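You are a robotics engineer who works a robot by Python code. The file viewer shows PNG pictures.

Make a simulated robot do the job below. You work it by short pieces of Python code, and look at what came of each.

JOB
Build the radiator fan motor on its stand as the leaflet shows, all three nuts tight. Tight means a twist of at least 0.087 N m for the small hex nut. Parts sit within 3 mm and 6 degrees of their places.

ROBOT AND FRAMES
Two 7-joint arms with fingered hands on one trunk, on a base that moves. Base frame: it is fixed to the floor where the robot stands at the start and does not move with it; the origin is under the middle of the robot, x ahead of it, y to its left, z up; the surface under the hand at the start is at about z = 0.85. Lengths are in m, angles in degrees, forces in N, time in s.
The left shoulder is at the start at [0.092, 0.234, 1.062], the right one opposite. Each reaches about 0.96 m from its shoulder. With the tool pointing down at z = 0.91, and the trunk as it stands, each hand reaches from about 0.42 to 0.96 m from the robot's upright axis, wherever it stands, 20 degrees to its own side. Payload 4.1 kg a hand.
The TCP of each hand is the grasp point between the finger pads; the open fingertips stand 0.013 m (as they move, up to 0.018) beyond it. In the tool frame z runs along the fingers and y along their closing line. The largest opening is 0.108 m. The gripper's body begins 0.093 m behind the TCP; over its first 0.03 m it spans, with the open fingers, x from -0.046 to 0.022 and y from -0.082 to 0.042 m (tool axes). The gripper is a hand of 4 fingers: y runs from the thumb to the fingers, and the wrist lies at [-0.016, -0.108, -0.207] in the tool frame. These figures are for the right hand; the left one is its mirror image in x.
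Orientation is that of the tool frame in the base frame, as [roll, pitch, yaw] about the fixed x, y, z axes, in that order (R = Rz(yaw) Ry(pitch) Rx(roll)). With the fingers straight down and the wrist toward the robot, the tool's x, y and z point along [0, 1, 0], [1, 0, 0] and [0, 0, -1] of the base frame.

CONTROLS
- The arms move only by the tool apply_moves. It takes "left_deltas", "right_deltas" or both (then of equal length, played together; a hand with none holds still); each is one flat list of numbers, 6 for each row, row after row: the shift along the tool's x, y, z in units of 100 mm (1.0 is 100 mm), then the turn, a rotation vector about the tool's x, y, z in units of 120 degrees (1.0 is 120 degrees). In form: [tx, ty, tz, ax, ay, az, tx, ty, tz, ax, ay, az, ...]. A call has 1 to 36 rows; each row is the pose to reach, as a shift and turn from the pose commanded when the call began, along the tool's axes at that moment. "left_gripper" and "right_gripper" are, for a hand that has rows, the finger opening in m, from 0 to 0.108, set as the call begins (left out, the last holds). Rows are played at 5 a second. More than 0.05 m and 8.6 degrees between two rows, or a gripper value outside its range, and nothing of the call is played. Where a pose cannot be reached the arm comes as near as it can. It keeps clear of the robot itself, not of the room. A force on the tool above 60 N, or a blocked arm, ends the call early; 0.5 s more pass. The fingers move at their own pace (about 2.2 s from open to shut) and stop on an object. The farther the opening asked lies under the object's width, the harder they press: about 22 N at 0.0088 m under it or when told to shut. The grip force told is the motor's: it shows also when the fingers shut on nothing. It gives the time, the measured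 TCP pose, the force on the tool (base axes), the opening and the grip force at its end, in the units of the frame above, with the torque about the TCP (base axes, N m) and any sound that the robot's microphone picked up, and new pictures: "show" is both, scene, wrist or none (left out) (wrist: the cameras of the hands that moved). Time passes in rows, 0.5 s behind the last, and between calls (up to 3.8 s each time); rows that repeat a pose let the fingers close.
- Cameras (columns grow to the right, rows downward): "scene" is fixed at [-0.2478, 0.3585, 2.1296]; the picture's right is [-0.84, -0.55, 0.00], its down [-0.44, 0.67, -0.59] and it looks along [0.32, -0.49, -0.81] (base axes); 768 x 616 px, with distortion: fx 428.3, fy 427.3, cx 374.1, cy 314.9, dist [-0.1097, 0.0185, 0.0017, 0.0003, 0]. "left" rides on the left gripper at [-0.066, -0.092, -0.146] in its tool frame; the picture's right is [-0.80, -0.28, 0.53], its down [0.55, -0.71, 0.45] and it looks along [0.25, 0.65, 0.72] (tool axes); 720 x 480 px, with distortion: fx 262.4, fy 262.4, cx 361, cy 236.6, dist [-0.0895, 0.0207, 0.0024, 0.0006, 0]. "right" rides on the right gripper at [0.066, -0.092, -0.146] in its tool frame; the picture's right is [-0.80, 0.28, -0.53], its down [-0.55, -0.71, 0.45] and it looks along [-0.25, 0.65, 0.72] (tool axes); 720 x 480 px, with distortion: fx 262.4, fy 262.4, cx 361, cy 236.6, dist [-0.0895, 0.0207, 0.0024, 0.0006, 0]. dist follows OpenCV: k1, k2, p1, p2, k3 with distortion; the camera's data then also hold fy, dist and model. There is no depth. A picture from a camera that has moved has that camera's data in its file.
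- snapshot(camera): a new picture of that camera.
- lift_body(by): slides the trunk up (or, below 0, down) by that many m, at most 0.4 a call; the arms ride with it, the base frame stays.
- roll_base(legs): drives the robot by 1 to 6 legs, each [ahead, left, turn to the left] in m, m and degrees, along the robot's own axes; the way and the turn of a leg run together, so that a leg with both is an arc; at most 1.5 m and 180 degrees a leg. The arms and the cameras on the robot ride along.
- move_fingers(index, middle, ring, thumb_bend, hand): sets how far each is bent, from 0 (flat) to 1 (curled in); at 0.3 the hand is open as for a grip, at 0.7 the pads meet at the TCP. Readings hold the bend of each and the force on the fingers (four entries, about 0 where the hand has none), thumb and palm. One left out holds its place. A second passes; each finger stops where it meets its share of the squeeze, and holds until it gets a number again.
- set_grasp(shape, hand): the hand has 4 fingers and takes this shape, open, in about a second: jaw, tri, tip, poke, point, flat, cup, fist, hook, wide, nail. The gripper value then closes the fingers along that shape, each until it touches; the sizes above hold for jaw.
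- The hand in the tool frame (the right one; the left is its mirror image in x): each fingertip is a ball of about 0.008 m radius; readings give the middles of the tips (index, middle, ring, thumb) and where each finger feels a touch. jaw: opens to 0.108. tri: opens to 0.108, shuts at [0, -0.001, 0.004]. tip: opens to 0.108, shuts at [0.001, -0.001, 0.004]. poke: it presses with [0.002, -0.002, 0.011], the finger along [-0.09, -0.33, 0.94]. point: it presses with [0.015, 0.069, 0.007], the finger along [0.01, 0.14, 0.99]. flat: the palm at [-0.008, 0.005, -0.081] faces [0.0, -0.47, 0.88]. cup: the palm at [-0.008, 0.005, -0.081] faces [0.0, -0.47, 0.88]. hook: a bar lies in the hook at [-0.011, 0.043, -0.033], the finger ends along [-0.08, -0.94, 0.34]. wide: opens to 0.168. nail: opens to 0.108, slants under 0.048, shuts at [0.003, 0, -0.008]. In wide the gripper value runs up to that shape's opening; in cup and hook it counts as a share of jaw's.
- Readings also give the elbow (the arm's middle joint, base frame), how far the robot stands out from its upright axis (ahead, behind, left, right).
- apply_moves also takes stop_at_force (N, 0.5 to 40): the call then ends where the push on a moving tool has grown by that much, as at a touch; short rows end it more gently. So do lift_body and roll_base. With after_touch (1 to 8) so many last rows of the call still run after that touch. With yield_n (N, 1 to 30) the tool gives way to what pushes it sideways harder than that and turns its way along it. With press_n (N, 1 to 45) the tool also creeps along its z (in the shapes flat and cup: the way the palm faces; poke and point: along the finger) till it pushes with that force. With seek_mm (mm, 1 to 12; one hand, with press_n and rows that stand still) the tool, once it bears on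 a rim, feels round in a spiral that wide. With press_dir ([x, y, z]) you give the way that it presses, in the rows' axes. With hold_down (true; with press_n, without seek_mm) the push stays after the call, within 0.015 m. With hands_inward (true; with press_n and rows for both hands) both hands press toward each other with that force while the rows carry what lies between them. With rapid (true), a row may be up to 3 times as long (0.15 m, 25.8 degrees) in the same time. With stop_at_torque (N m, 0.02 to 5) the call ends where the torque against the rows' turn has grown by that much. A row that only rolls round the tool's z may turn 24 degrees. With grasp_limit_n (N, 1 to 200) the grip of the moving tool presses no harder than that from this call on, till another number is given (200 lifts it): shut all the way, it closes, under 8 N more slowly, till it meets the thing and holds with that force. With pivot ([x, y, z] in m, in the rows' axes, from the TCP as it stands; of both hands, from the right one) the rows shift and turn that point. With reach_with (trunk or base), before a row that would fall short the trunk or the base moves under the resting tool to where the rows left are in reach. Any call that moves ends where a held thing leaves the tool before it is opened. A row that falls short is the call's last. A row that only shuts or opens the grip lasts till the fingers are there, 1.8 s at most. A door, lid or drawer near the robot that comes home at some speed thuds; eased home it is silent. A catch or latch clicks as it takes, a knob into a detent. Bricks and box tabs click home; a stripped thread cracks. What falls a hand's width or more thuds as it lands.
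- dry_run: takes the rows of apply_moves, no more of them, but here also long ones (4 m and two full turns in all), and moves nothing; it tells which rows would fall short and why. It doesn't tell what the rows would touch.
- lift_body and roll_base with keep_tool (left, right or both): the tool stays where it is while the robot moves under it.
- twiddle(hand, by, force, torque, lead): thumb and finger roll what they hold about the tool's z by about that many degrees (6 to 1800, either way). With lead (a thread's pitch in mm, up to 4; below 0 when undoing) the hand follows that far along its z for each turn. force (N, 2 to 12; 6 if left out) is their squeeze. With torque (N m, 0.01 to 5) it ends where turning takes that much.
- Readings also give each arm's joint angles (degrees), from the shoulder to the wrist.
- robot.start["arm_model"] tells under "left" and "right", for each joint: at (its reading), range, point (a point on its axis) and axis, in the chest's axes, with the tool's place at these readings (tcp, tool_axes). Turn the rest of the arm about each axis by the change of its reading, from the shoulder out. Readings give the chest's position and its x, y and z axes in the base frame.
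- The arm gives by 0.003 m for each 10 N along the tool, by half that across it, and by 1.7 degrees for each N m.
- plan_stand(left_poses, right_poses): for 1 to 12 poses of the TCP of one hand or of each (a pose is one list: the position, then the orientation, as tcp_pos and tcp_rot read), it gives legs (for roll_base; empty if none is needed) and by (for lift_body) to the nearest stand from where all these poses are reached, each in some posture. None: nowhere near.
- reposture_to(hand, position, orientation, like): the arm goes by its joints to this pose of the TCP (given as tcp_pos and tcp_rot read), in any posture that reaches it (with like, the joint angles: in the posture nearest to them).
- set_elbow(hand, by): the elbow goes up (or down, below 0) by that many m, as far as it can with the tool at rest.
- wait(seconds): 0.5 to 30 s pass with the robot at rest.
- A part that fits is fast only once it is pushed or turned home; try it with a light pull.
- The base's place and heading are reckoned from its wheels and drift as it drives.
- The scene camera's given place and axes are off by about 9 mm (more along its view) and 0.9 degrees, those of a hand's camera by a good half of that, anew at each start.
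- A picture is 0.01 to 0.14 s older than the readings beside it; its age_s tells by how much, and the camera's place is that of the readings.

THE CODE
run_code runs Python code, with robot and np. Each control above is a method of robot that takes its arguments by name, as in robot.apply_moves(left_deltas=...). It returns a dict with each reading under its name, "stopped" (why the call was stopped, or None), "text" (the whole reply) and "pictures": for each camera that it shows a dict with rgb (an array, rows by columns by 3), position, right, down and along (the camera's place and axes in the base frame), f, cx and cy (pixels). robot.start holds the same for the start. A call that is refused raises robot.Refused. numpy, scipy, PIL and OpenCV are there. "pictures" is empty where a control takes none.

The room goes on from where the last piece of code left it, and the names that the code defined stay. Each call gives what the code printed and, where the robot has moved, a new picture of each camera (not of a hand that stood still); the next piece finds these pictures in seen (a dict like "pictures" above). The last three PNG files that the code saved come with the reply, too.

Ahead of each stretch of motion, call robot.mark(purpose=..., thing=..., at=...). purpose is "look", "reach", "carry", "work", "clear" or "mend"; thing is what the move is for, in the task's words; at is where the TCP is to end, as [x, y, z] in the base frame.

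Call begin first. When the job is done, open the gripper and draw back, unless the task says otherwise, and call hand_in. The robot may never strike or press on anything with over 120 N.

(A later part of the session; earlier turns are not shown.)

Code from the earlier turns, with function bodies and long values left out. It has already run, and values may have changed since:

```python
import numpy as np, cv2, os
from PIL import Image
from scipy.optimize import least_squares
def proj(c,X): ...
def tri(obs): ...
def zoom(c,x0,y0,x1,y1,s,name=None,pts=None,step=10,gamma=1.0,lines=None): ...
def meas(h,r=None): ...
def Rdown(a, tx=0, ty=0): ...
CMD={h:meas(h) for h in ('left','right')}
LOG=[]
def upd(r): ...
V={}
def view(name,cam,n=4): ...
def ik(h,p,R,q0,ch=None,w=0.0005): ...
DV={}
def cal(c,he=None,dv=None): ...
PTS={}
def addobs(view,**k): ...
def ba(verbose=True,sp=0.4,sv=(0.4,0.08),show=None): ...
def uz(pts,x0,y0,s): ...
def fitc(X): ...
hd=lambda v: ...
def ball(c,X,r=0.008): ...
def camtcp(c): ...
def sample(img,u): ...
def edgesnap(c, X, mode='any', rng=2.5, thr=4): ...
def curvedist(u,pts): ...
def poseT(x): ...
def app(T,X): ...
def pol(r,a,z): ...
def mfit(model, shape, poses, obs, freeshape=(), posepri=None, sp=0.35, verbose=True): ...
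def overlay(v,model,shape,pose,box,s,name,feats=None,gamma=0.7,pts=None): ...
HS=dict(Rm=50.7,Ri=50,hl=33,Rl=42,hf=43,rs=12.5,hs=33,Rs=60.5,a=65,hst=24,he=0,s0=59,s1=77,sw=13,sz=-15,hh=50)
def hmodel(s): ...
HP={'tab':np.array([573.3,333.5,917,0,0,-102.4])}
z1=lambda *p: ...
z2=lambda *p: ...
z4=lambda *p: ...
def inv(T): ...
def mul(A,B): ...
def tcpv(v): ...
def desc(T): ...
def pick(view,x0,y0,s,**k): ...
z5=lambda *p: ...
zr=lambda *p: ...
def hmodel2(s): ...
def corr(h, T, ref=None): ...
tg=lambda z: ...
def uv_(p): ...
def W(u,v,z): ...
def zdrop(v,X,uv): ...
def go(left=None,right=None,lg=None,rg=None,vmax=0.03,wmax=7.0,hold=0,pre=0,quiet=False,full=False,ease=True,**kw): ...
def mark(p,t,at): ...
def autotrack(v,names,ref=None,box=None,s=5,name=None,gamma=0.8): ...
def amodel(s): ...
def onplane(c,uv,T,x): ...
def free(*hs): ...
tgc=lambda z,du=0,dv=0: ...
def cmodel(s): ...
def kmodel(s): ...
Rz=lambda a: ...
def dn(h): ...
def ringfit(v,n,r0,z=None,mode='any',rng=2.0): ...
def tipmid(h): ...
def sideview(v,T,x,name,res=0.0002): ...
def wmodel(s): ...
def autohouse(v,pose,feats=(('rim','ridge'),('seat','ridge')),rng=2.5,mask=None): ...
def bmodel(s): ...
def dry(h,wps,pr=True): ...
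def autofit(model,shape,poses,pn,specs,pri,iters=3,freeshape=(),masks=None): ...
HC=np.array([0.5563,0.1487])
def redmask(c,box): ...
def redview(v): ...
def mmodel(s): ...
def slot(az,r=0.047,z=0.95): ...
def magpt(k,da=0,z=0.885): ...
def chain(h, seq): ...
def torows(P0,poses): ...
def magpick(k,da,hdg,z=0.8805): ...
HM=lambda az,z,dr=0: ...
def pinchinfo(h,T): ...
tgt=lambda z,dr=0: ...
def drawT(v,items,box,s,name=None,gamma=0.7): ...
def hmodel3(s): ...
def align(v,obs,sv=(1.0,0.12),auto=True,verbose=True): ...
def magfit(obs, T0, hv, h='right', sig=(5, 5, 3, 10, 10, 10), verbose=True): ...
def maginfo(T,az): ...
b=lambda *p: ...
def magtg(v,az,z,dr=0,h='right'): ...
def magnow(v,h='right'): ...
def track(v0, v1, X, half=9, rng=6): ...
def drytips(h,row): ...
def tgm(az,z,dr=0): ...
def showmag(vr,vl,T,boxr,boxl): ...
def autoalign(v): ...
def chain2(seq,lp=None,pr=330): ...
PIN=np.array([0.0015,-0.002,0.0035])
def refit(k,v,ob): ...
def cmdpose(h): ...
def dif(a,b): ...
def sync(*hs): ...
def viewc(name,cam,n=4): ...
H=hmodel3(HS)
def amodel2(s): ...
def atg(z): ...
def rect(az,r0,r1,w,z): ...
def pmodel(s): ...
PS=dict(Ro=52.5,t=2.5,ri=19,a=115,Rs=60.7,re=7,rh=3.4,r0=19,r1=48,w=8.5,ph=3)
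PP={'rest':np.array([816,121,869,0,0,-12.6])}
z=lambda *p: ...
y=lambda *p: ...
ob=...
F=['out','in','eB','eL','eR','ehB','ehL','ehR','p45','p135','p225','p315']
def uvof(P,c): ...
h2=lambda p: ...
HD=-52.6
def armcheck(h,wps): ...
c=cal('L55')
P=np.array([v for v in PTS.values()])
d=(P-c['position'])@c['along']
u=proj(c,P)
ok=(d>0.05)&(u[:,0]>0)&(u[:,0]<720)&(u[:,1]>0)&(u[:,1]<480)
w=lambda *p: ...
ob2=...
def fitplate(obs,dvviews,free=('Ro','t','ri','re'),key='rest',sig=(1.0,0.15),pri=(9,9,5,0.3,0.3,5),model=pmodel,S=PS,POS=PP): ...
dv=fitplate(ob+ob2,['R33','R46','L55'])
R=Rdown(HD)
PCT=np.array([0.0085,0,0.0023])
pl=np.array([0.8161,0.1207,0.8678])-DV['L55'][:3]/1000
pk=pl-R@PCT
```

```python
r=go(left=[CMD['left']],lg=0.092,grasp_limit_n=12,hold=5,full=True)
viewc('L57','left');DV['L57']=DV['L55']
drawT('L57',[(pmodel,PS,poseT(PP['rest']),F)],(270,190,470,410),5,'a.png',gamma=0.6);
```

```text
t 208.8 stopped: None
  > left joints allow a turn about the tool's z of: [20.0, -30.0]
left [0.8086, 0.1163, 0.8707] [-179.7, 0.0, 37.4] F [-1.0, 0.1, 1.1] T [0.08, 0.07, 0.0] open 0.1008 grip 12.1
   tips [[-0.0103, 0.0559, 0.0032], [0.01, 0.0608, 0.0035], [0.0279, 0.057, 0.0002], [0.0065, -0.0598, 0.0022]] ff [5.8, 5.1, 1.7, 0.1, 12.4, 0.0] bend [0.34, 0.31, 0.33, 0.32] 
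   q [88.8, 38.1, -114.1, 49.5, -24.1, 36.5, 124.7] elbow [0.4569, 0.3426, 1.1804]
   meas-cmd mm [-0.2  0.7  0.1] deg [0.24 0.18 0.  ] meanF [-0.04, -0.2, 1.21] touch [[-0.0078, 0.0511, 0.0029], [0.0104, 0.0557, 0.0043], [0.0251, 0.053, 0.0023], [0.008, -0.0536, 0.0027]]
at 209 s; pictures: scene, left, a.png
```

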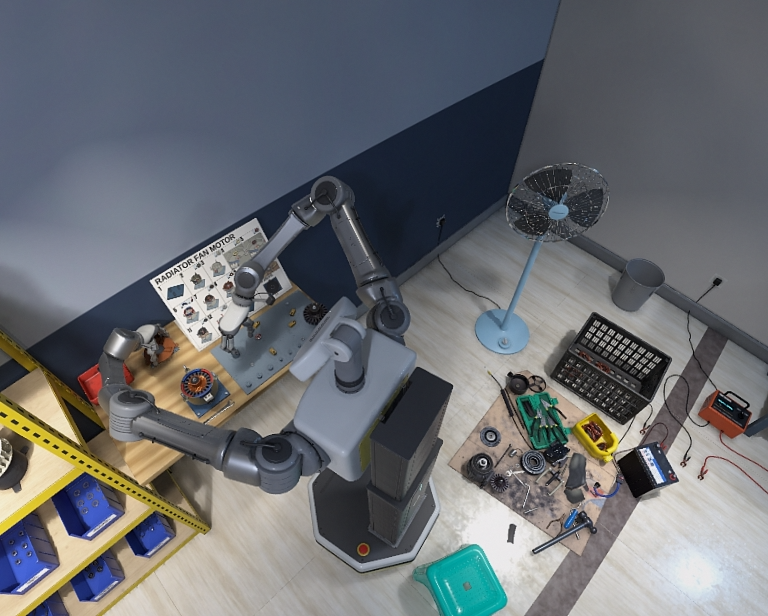

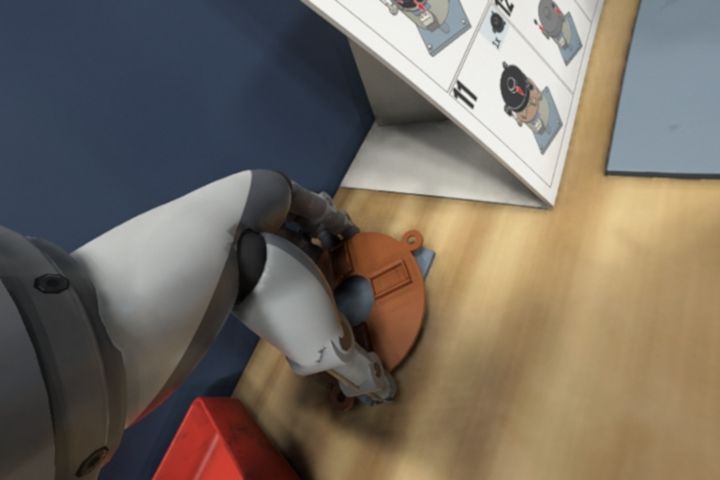

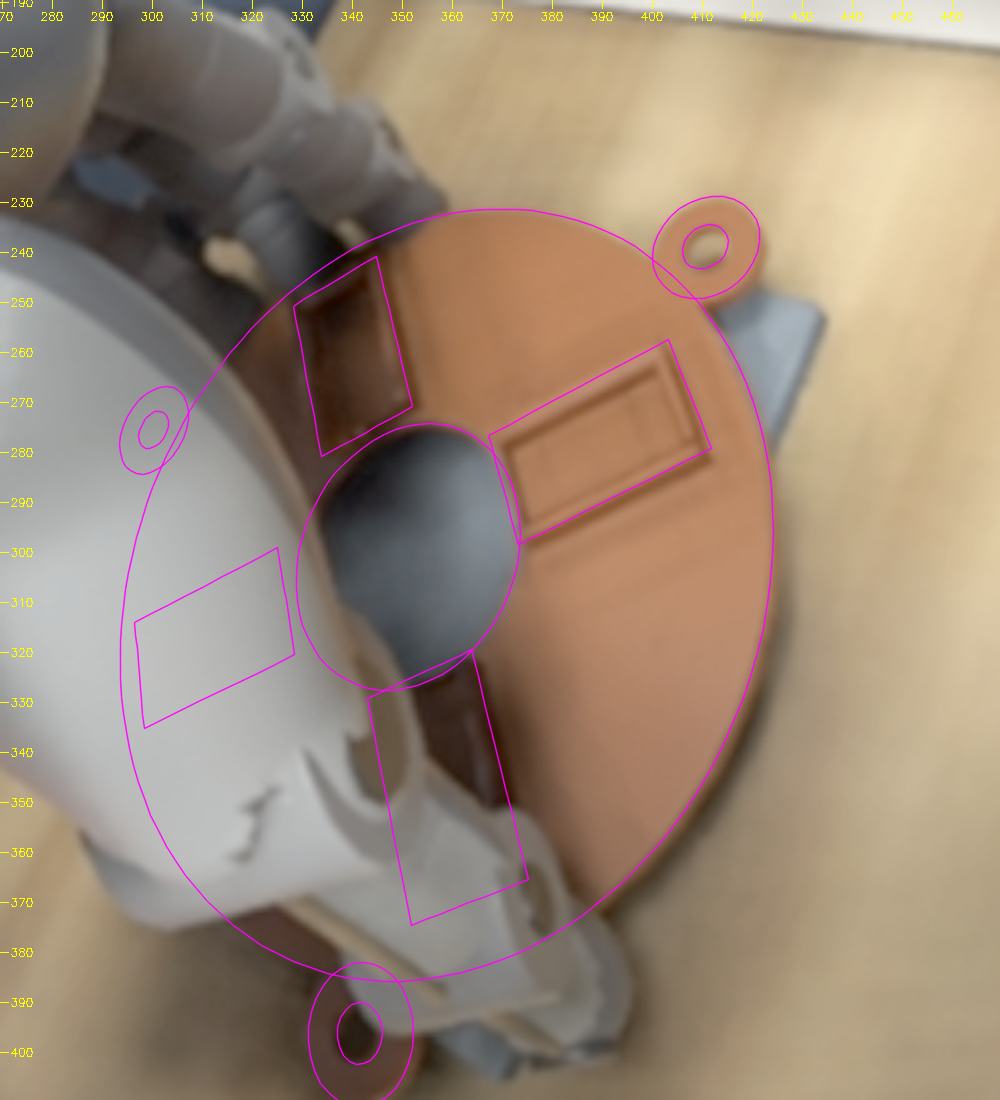

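```python
PP['h']=PP['rest'].copy()
def psnap(v,key,specs,rng=2.5,thr=6,masks={}):
    T=poseT(PP[key]);M=pmodel(PS);o=[]
    for f,mode in specs:
        u=edgesnap(cal(v),app(T,M[f]/1000),mode,rng,thr)
        if f in masks: u=u[masks[f](u)]
        if len(u)>2:o.append((v,key,f,u))
    return o
w=lambda *p:uz(p,270,190,5)
mk={'out':lambda u:(u[:,0]>360)&(u[:,1]<270)&((u[:,0]<398)|(u[:,1]>256)),'outb':lambda u:(u[:,0]>395)&(u[:,1]>300),'in':lambda u:(u[:,0]>350)&(u[:,1]<318),'eR':lambda u:(u[:,0]>404)&(u[:,1]<246)}
o=psnap('L57','h',[('out','any'),('outb','any'),('in','any'),('eR','any'),('ehR','any')],masks=mk)+[('L57','h','hL',w((361,1037))[0])]
fitplate(o,[],free=(),key='h',pri=(2,2,0.5,0.5,0.5,2))
Tp=mul(inv(tcpv('L57')),poseT(PP['h']))
def ptg(z): return mul(poseT([HC[0]*1000,HC[1]*1000,z,0,0,-12.6]),inv(Tp))
def predview(h,pose,X):
    c=dict(V['R54' if h=='right' else 'L57']);c['tcp']=pose;return np.round(proj(cal(c,None,np.zeros(6)),np.array(X)))
Th=poseT(HP['st']);S3=[app(Th,H[k]/1000) for k in ('studA','studB','studC')]
for zz in (0.90,0.93): print(zz,predview('right',(np.array([0.469,-0.096,zz]),Rdown(85)),S3))
print('left',predview('left',ptg(974),S3))
p,R=CMD['left'];hv=ptg(974)
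wpsL=[(p+[-0.002,0,0.03],R),(p+[-0.07,0.012,0.115],R),(hv[0]+[0.04,-0.003,0.022],hv[1]),(hv[0]+[0,0,0.012],hv[1]),hv]
dry('left',wpsL+[ptg(939)])
```

```text
L57 out mean 0.19 rms 0.37
   L57 outb mean -0.45 rms 0.54
   L57 in mean 0.09 rms 0.47
   L57 eR mean 0.26 rms 0.51
   L57 ehR mean -1.55 rms 1.73
   L57 hL [-2.  -1.6]
{} [816.65 120.52 868.41   0.11   0.62 -13.6 ] [0.16 0.12 0.31 0.31 0.37 0.23]
0.9 [[477. 125.]
 [482. 100.]
 [526. 161.]]
0.93 [[455. 144.]
 [465. 116.]
 [505. 175.]]
left [[415. 244.]
 [347. 395.]
 [308. 278.]]
every row is in reach
at 209 s; pictures: scene
```

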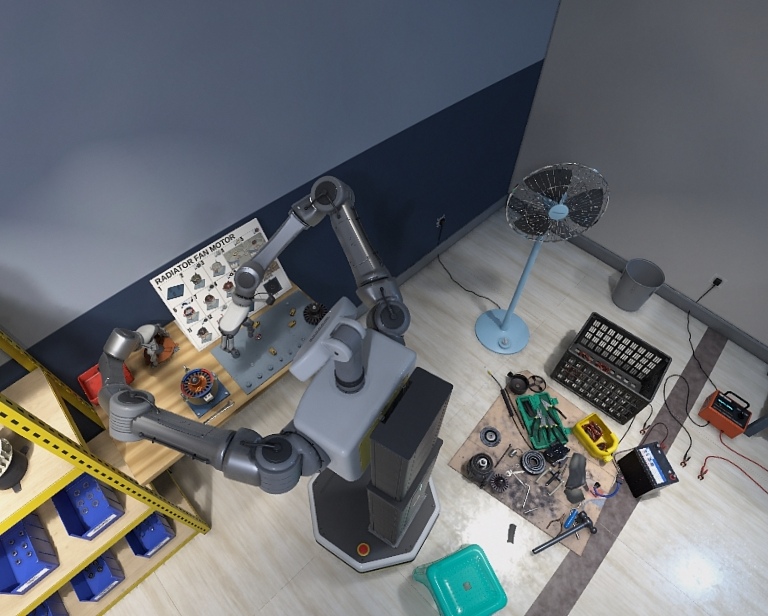

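```python
BRC={'br1':(0.469,-0.096),'br2':(0.597,-0.153),'br3':(0.518,-0.265),'br4':(0.484,-0.228)}
def tile(items,s=10,hw=26,name='a.png',gamma=0.8,ncol=3,draw=None):
    ims=[];org=[]
    for v,P in items:
        c=cal(v);u=proj(c,np.array(P));x0=int(np.clip(u[0]-hw,0,720-2*hw));y0=int(np.clip(u[1]-hw,0,480-2*hw))
        L=draw(c,v,P) if draw else None
        im=zoom(V[v],x0,y0,x0+2*hw,y0+2*hw,s,gamma=gamma,lines=L);cv2.putText(im,v,(2*hw*s-60,2*hw*s-8),0,0.6,(255,255,255),2);ims.append(im);org.append((v,x0,y0))
    while len(ims)%ncol: ims.append(ims[0]*0)
    Image.fromarray(np.vstack([np.hstack(ims[i:i+ncol]) for i in range(0,len(ims),ncol)])).save(name)
    def back(*p):
        p=np.array(p,float).reshape(-1,2);n=2*hw*s;k=int(p[0,1]//n)*ncol+int(p[0,0]//n);return org[k][0],uz(p%n,org[k][1],org[k][2],s)
    return back
bk=tile([('R50',(*BRC['br1'],0.863)),('R54',(*BRC['br1'],0.863)),('R35',(*BRC['br1'],0.863)),('R50',(*BRC['br2'],0.863)),('R40',(*BRC['br1'],0.863)),('R42',(*BRC['br1'],0.863))],s=7,hw=36)
```

```text
at 209 s; pictures: a.png
```

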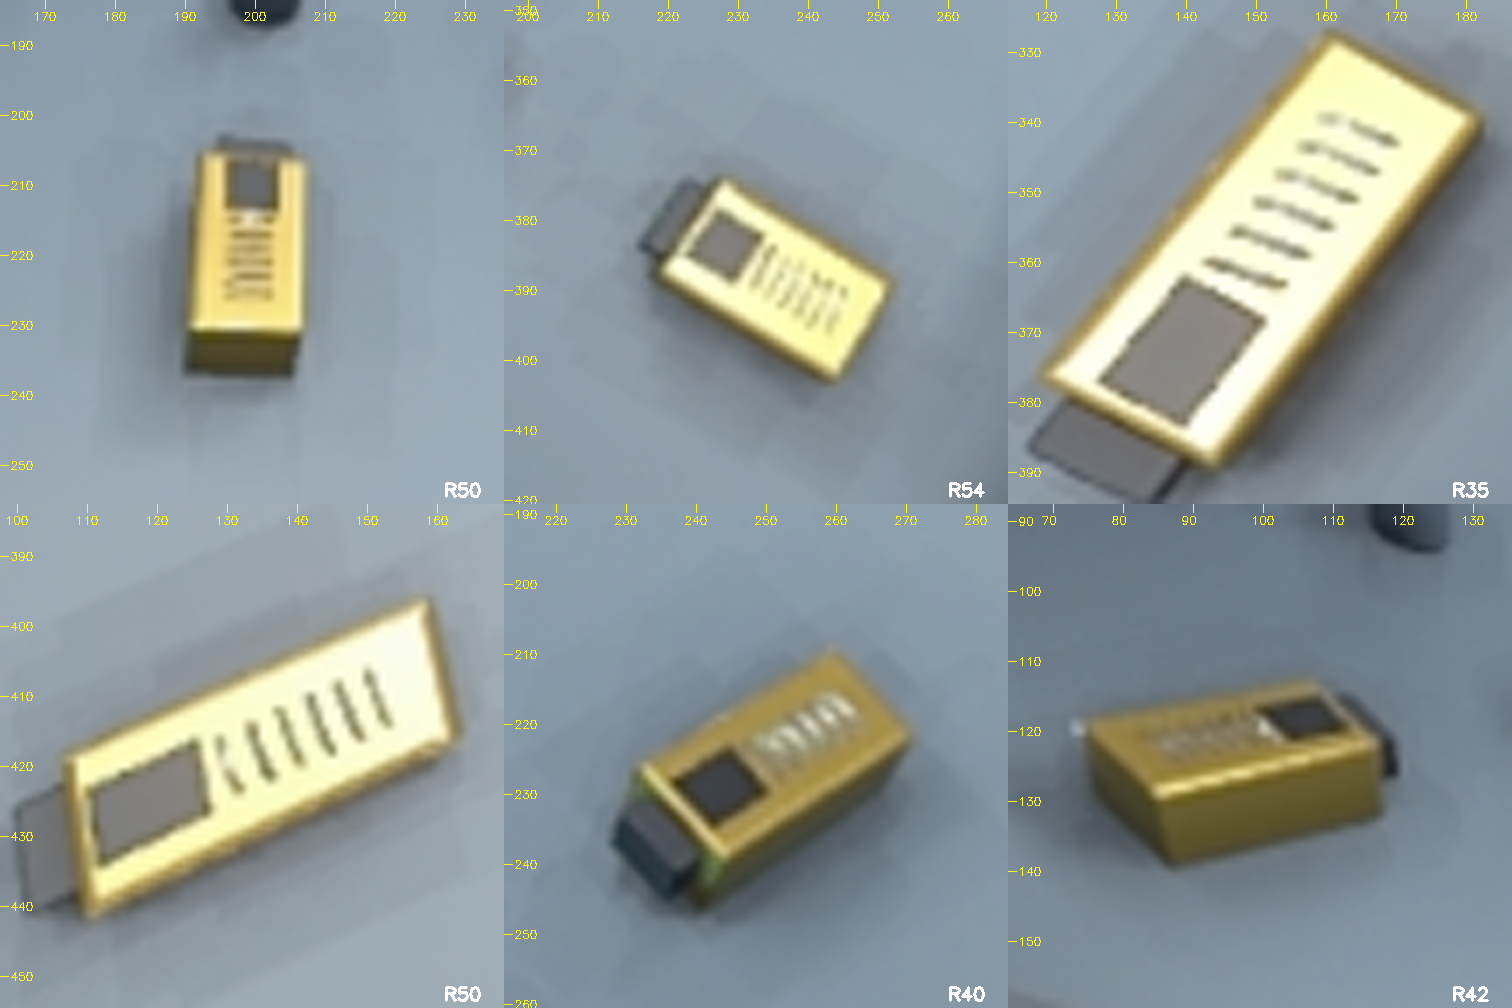

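```python
def kmodel(s):
    L,W_,Hh=s['L']/2,s['W']/2,s['H'];M={}
    for n,(a,b) in dict(FL=(1,1),FR=(1,-1),BL=(-1,1),BR=(-1,-1)).items():
        M[n]=np.array([a*L,b*W_,0]);M[n+'b']=np.array([a*L,b*W_,-Hh])
    M['top']=np.array([M[k] for k in ('FL','FR','BR','BL','FL')]);M['bot']=M['top']-[0,0,Hh]
    M['cL']=np.array([L+s['c'],s['wc'],-s['zc']]);M['cR']=np.array([L+s['c'],-s['wc'],-s['zc']]);M['carb']=np.array([M['cL']-[s['c'],0,0],M['cL'],M['cR'],M['cR']-[s['c'],0,0]])
    M['topd']=np.vstack([np.linspace(M['top'][i],M['top'][i+1],12)[2:-2] for i in range(4)])
    return M
KS=dict(L=26,W=12,H=12,c=3,wc=4.5,zc=1.5)
KP={'br1':np.array([469,-96,868,0,0,175.]),'br2':np.array([597,-153,868,0,0,-90.]),'br3':np.array([518,-265,868,0,0,100.]),'br4':np.array([484,-228,868,0,0,-100.])}
def kobs(bk,key,**pts):
    o=[]
    for f,ps in pts.items():
        for p in (ps if isinstance(ps,list) else [ps]):
            v,u=bk(p);o.append((v,key,f,u[0]))
    return o
o1=kobs(bk,'br1',FL=[(198,152),(657,272),(1213,468),(722,856),(1315,680)],FR=[(308,158),(723,175),(1040,376),(640,766),(1380,738)],BL=[(188,330),(835,384),(1487,118),(914,735),(1078,722)],BR=[(303,333),(895,284),(1332,30),(835,650),(1157,795)],BLb=(183,375),BRb=[(294,378),(1172,868)],FLb=(703,912),FRb=(1386,815),cR=[(1028,446),(685,178),(293,143)],cL=[(638,246),(218,136)])
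dv=fitplate(o1,['R50','R54','R35','R40','R42'],free=('L','W','H','c','wc'),key='br1',model=kmodel,S=KS,POS=KP,pri=(9,9,3,0.1,0.1,9));print({k:np.round(v,2) for k,v in dv.items()})
```

```text
R50 FL [ 0.3 -0.3]
   R54 FL [-0.2  0.4]
   R35 FL [ 0.6 -0.1]
   R40 FL [0.3 0.4]
   R42 FL [-0.3 -0.2]
   R50 FR [-0.   0.4]
   R54 FR [-0.1  0.3]
   R35 FR [-0.1  0.2]
   R40 FR [-0.2 -0. ]
   R42 FR [0.2 1. ]
   R50 BL [ 0.2 -0.2]
   R54 BL [-0.2 -0.4]
   R35 BL [-0.2 -0.1]
   R40 BL [ 0.2 -0.2]
   R42 BL [ 0.1 -0.1]
   R50 BR [-0.2  0.2]
   R54 BR [-0.3 -0.2]
   R35 BR [0.3 0. ]
   R40 BR [ 0.2 -0.2]
   R42 BR [-0.1 -0.1]
   R50 BLb [ 0.2 -0.1]
   R50 BRb [-0.2  0.1]
   R42 BRb [-0.1 -0.1]
   R40 FLb [-0.4  0. ]
   R42 FRb [ 0.1 -0.1]
   R35 cR [-0.3  0. ]
   R54 cR [0.3 0. ]
   R50 cR [-0.3  0. ]
   R54 cL [ 0.4 -0.2]
   R50 cL [ 0. -0.]
{'L': '24.00+-0.15', 'W': '11.68+-0.11', 'H': '11.59+-0.28', 'c': '3.23+-0.12', 'wc': '4.02+-0.11'} [469.89 -97.14 867.12   0.     0.01 169.64] [0.5  0.48 0.93 0.1  0.1  0.2 ]
{'R50': array([ 0.58,  0.3 , -0.66,  0.01, -0.04, -0.02]), 'R54': array([-0.55,  0.29, -0.74,  0.04,  0.02, -0.01]), 'R35': array([-0.04, -0.9 ,  0.38,  0.02,  0.02,  0.06]), 'R40': array([ 0.19,  0.04,  1.07,  0.05, -0.01, -0.  ]), 'R42': array([-0.2 ,  0.28,  0.04, -0.01, -0.01, -0.05])}
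at 209 s; pictures: none, as the robot has not moved
```

```python
def kpick(k,hdg,dz=3.4,dx=0):
    T=poseT(KP[k]);R=Rdown(hdg);return app(T,[dx/1000,0,-dz/1000])-R@PIN,R
pk,Rk=kpick('br1',169.6-90-3);hvR=pk+[0,0,0.03]
mark('carry','brush plate',hv[0])
r=upd(robot.set_grasp(shape='tip',hand='right'))
r=go(left=wpsL,right=[(hvR+[0.005,0.012,0.04],Rdown(79)),(hvR,Rk)],rg=0.03,vmax=0.025,full=True,hold=1)
viewc('L58','left');viewc('R58','right')
T=mul(tcpv('L58'),Tp)
drawT('L58',[(pmodel,PS,T,F[:8]),(hmodel3,HS,Th,['studA','studB','studC','earA','earB'])],(270,190,470,430),4,'a.png',gamma=0.6);
drawT('R58',[(pmodel,PS,T,F[:8]),(hmodel3,HS,Th,['studA','studB','studC','earA','rim'])],(410,60,570,200),6,'b.png',gamma=0.6);
```

```text
t 210.9 stopped: stopped in row 4 (left hand): the held thing left the tool; the commanded pose is now the measured one
  > left joints allow a turn about the tool's z of: [20.0, -30.0]
  > right joints allow a turn about the tool's z of: [30.0, -340.0]
  > stopped in row 4 (left hand): the held thing left the tool; the commanded pose is now the measured one
left [0.8066, 0.1162, 0.8973] [-179.8, 0.1, 37.4] F [0.0, 0.2, -1.3] T [0.02, 0.04, -0.02] open 0.0914 grip 10.5
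   tips [[-0.0088, 0.0487, 0.0058], [0.0095, 0.0511, 0.005], [0.0286, 0.0537, 0.0002], [0.0051, -0.0469, 0.0039]] ff [0.0, 0.1, 0.0, 0.0, 0.0, 0.0] bend [0.38, 0.38, 0.36, 0.36] 
   q [91.4, 39.8, -114.4, 51.7, -24.8, 37.4, 126.7] elbow [0.4549, 0.3495, 1.2002]
right [0.501, -0.0383, 0.9801] [-179.9, -0.2, 174.2] F [0.0, -0.2, -0.2] T [-0.02, 0.03, -0.03] open 0.0515 grip 0.1
   tips [[-0.0006, 0.0312, 0.0055], [-0.0108, -0.0042, -0.0506], [-0.0269, -0.0079, -0.0599], [-0.0032, -0.0319, 0.0029]] ff [0.0, 0.1, 0.0, 0.0, 0.1, 0.0] bend [0.52, 0.93, 0.95, 0.47] 
   q [114.8, 57.4, -123.5, 113.8, -31.1, 21.9, 124.7] elbow [0.3795, -0.413, 1.3525]
   meas-cmd mm [0. 0. 0.] deg [0. 0. 0.] meanF None touch None
   meas-cmd mm [0. 0. 0.] deg [0. 0. 0.] meanF None touch None
at 211 s; pictures: scene, right, left, a.png, b.png
```

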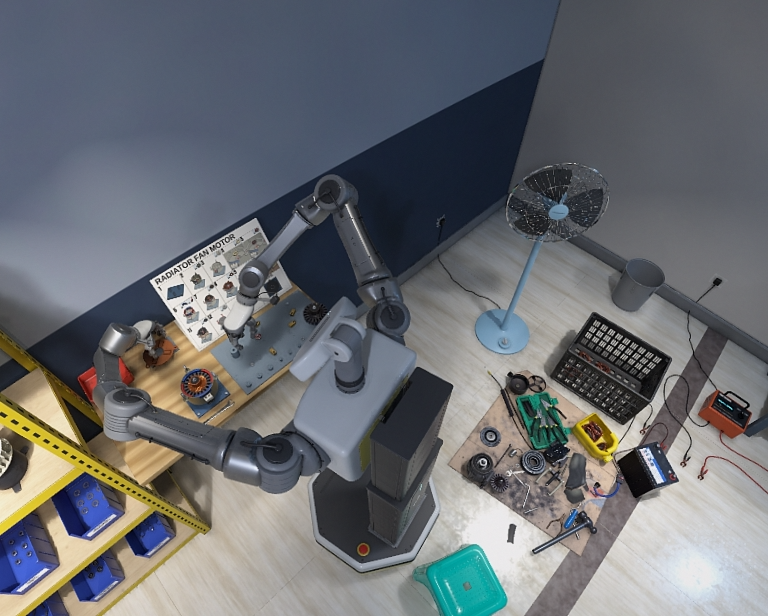

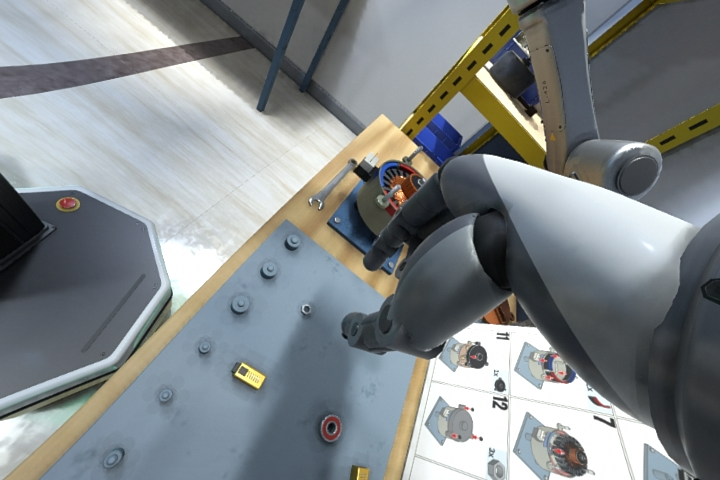

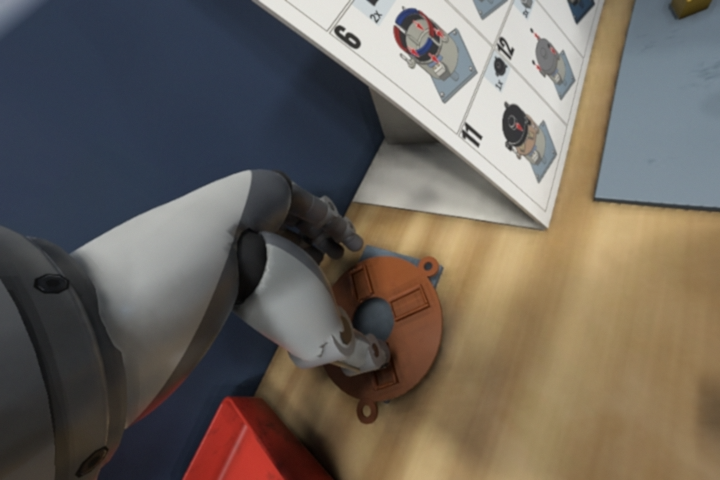

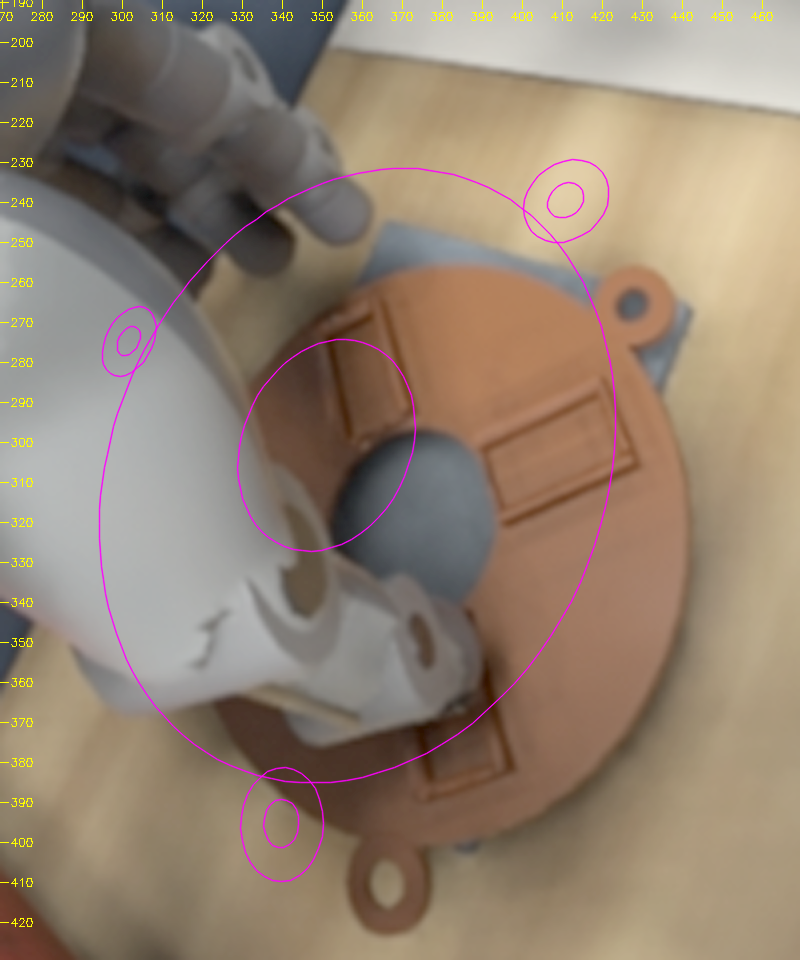

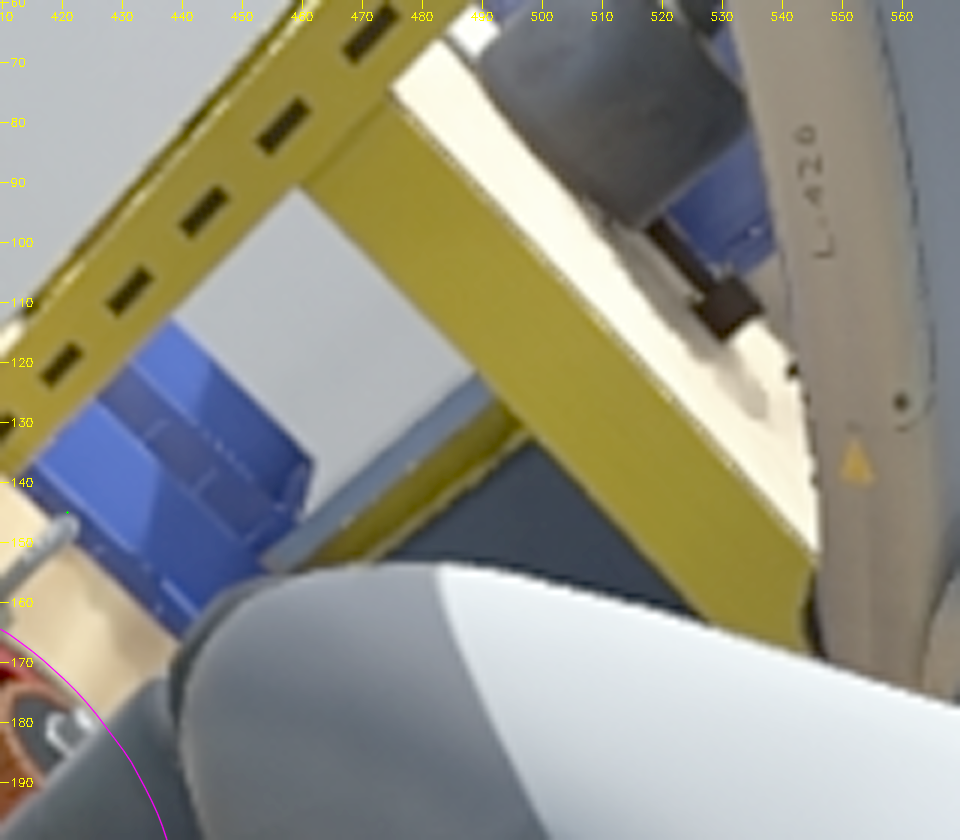

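```python
for l in LOG[-4:]: print(l['time_s'],l['left_tcp_pos'],l['left_force'],l['left_opening'],l['left_fingertips'],l['left_finger forces'],l.get('left_touch'),l.get('heard'))
sync('left','right');V['L58']['tcp']=CMD['left'];V['R58']['tcp']=CMD['right'];print(dif(CMD['left'],meas('left')))
DV['L58']=DV['L55']
zoom(V['L58'],305,235,465,435,5,'a.png',gamma=0.55)
view('S58','scene',8);zoom(V['S58'],125,315,195,385,12,'b.png',gamma=0.7)
zoom(V['R58'],470,280,530,340,12,'c.png',gamma=0.6);
```

```text
206.3 [0.8089, 0.1161, 0.8703] [-0.3, 0.3, -0.4] 0.1273 [[-0.0088, 0.0695, -0.0025], [0.0094, 0.0704, -0.0007], [0.0274, 0.0717, -0.0053], [0.008, -0.0703, -0.0034]] [0.0, 0.0, 0.0, 0.0, 0.1, 0.1] None None
208.8 [0.8086, 0.1163, 0.8707] [-1.0, 0.1, 1.1] 0.1008 [[-0.0103, 0.0559, 0.0032], [0.01, 0.0608, 0.0035], [0.0279, 0.057, 0.0002], [0.0065, -0.0598, 0.0022]] [5.8, 5.1, 1.7, 0.1, 12.4, 0.0] [[-0.0078, 0.0511, 0.0029], [0.0104, 0.0557, 0.0043], [0.0251, 0.053, 0.0023], [0.008, -0.0536, 0.0027]] None
209.7 [0.8086, 0.1162, 0.8707] [0.5, -1.0, 3.0] 0.1016 [[-0.0093, 0.0573, 0.0045], [0.01, 0.0608, 0.0035], [0.0271, 0.0571, -0.0005], [0.0065, -0.0598, 0.0022]] [5.7, 5.8, 1.6, 0.0, 12.6, 0.0] [[-0.0073, 0.0522, 0.0025], [0.0105, 0.0533, 0.0041], [0.0263, 0.0531, 0.0019], [0.0083, -0.0539, 0.0034]] None
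210.9 [0.8066, 0.1162, 0.8973] [0.0, 0.2, -1.3] 0.0914 [[-0.0088, 0.0487, 0.0058], [0.0095, 0.0511, 0.005], [0.0286, 0.0537, 0.0002], [0.0051, -0.0469, 0.0039]] [0.0, 0.1, 0.0, 0.0, 0.0, 0.0] None None
(array([-0.72, -0.26,  1.7 ]), array([ 0.1 , -0.2 ,  0.04]))
at 211 s; pictures: scene, a.png, b.png, c.png
```

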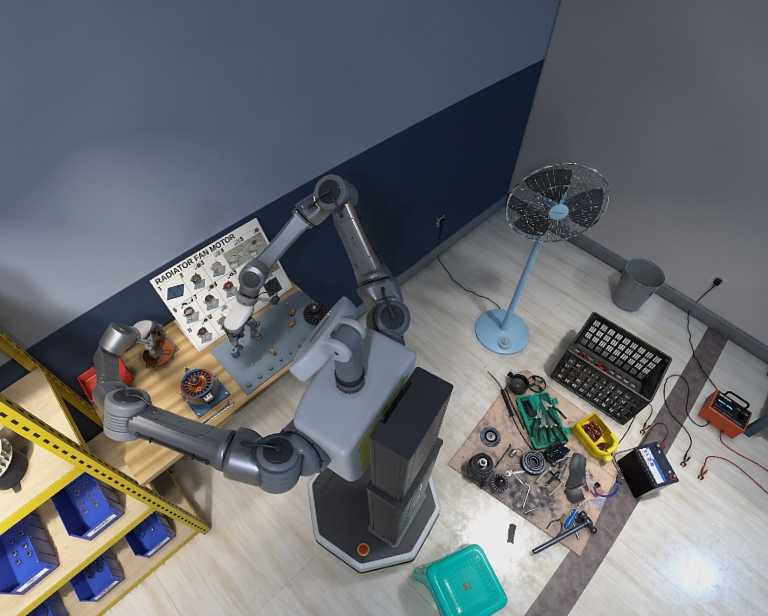

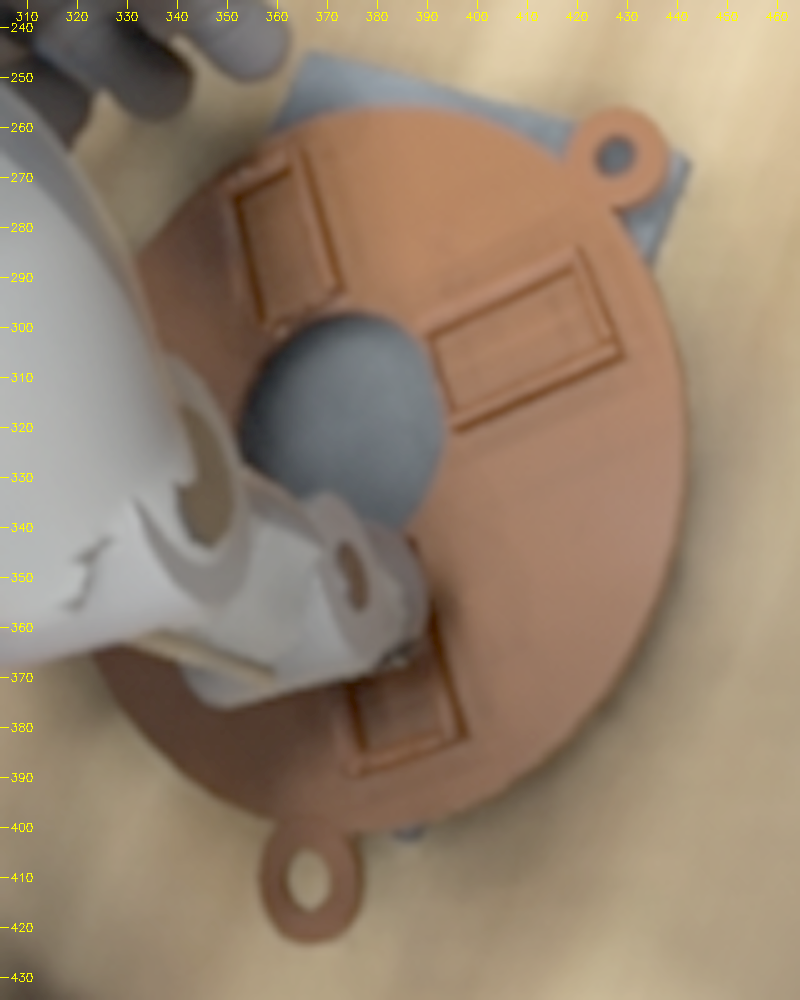

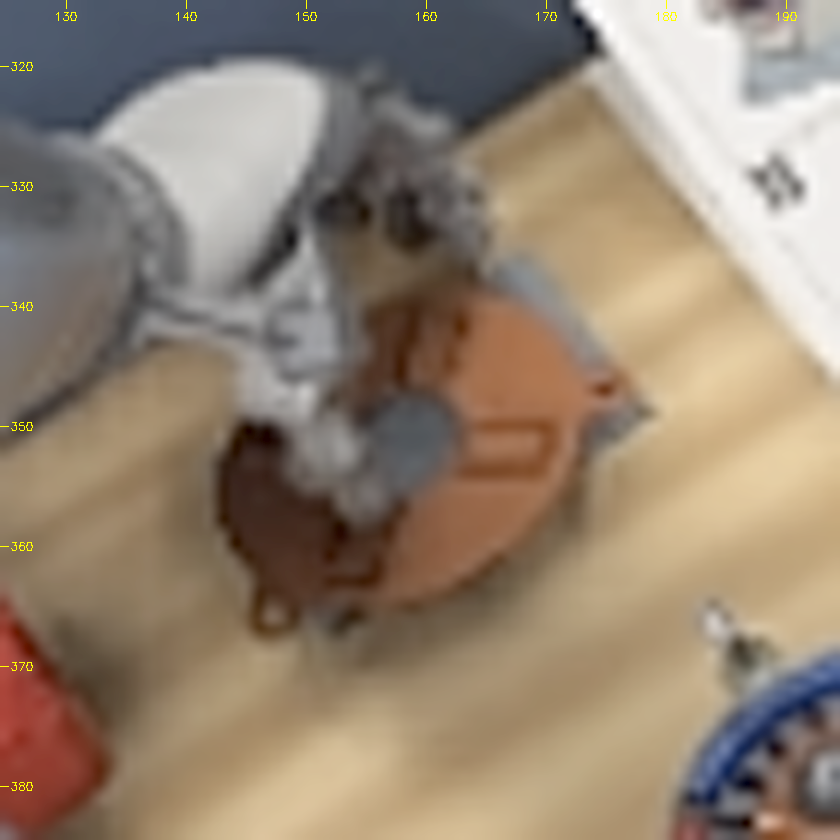

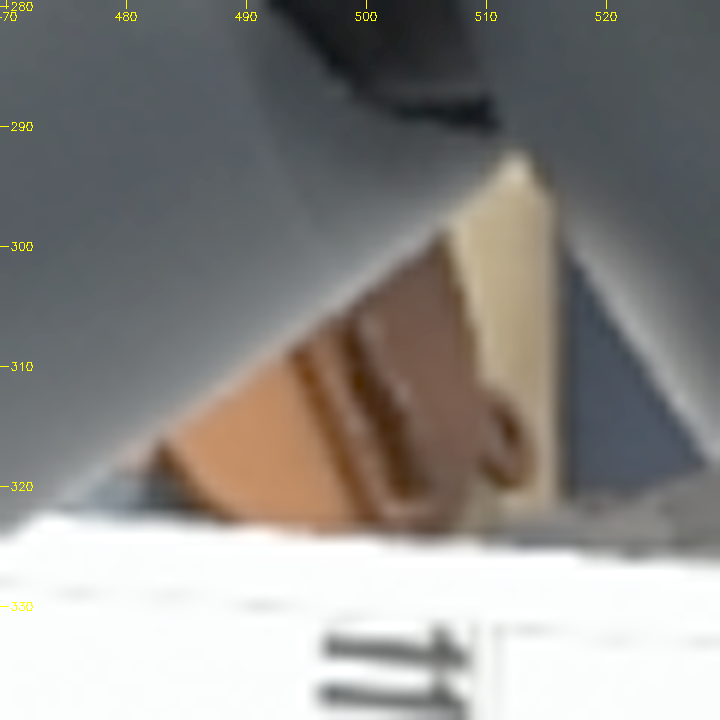

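```python
w=lambda *p:uz(p,305,235,5)
o=[('L58','n','hR',w((617,156))[0]),('L58','n','hL',w((309,879))[0]),('L58','n','eR',w((570,130),(620,106),(660,130),(668,170),(645,203))),('L58','n','eL',w((259,880),(275,930),(310,944),(350,925),(363,875))),
('L58','n','out',w((150,240),(215,175),(290,125),(400,104),(480,115),(545,145),(640,240),(100,680),(150,750),(220,803))),('L58','n','outb',w((688,450),(672,560),(620,680),(540,775),(450,820),(385,832))),
('L58','n','in',w((240,440),(255,375),(300,325),(360,311),(415,338),(445,410),(435,480),(410,520)))]
PP['n']=PP['rest']+[-3,10,0,0,0,0]
fitplate(o,[],free=(),key='n',pri=(9,9,5,5,5,5))
PP['n2']=PP['rest']+[-3,10,0,0,0,0]
fitplate([(a,'n2',c,d) for a,b,c,d in o],[],free=(),key='n2',pri=(9,9,0.3,0.2,0.2,5))
pc=PP['rest'][:3]/1000
z=lambda *p:uz(p,235,115,9);y=lambda *p:uz(p,430,345,7);w5=lambda *p:uz(p,310,235,6)
for n,obs in (('FR top',[('L55',w5((864,213))),('L58',w((692,163))),('R33',z((848,745))),('R46',y((160,793)))]),('BR',[('L55',w5((393,76))),('L58',w((308,52))),('R46',y((460,880)))]),('FL top',[('L55',w5((535,1040))),('R33',z((112,468))),('R46',y((132,125)))])):
    X,e=tri([(cal(v),u[0]) for v,u in obs]);print(n,uvof(X,pc),e)
```

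```text
L58 hR [-0.1 -0.1]
   L58 hL [-0.1  0.5]
   L58 eR mean 0.58 rms 0.92
   L58 eL mean 0.12 rms 0.60
   L58 out mean 0.45 rms 0.64
   L58 outb mean -0.04 rms 0.64
   L58 in mean -0.39 rms 0.61
{} [809.44 129.69 869.08  -0.36   0.08 -13.19] [0.14 0.09 0.23 0.4  0.36 0.24]
   L58 hR [-0.1 -0.1]
   L58 hL [-0.1  0.5]
   L58 eR mean 0.59 rms 0.93
   L58 eL mean 0.09 rms 0.57
   L58 out mean 0.41 rms 0.59
   L58 outb mean -0.03 rms 0.69
   L58 in mean -0.43 rms 0.65
{} [809.46 129.65 869.07  -0.1   -0.17 -13.03] [0.12 0.08 0.18 0.18 0.17 0.14]
FR top [-40.2 -53.1 856.9] [array([-0.3,  0.8]), array([-0.7, -0.5]), array([1.1, 0.1]), array([-0.9, -1.1])]
BR [ 39.3 -54.5 857.7] [array([-0.5, -0.4]), array([ 0.1, -1.4]), array([-1.1, -1.5])]
FL top [-38.7  54.3 855.4] [array([-1.3,  0.8]), array([ 1.5, -0.2]), array([-1.2, -0.6])]
at 211 s; pictures: none, as the robot has not moved
```

```python
zoom(V['R1'],230,40,400,200,6,'a.png',gamma=0.6)
zoom(V['R3'],230,40,400,200,6,'b.png',gamma=0.6)
zoom(V['R54'],420,0,540,130,7,'c.png',gamma=0.6);
for k in ('L5','L6','L7','L8'): print(k,V[k]['tcp'][0],hd(V[k]['tcp'][1][:,1]),V[k]['tips'].tolist())
```

```text
L5 [0.5476 0.1413 0.969 ] -54.0 [[-0.0095, 0.0558, 0.0045], [0.0098, 0.0571, 0.0053], [0.0262, 0.0547, 0.0006], [0.0067, -0.0581, 0.0033]]
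L6 [0.5488 0.1412 0.9337] -54.00558649447664 [[-0.0095, 0.0558, 0.0045], [0.0096, 0.0559, 0.0054], [0.0262, 0.0547, 0.0006], [0.0067, -0.0581, 0.0033]]
L7 [0.5484 0.1424 0.9337] -53.914667214690716 [[-0.0095, 0.0558, 0.0045], [0.0102, 0.0571, 0.0048], [0.0273, 0.0554, -0.0002], [0.0067, -0.0581, 0.0033]]
L8 [0.5401 0.128  0.9956] -59.5 [[-0.0088, 0.0706, -0.0026], [0.0091, 0.072, -0.0019], [0.0277, 0.0716, -0.0045], [0.009, -0.0712, -0.0037]]
at 211 s; pictures: a.png, b.png, c.png
```

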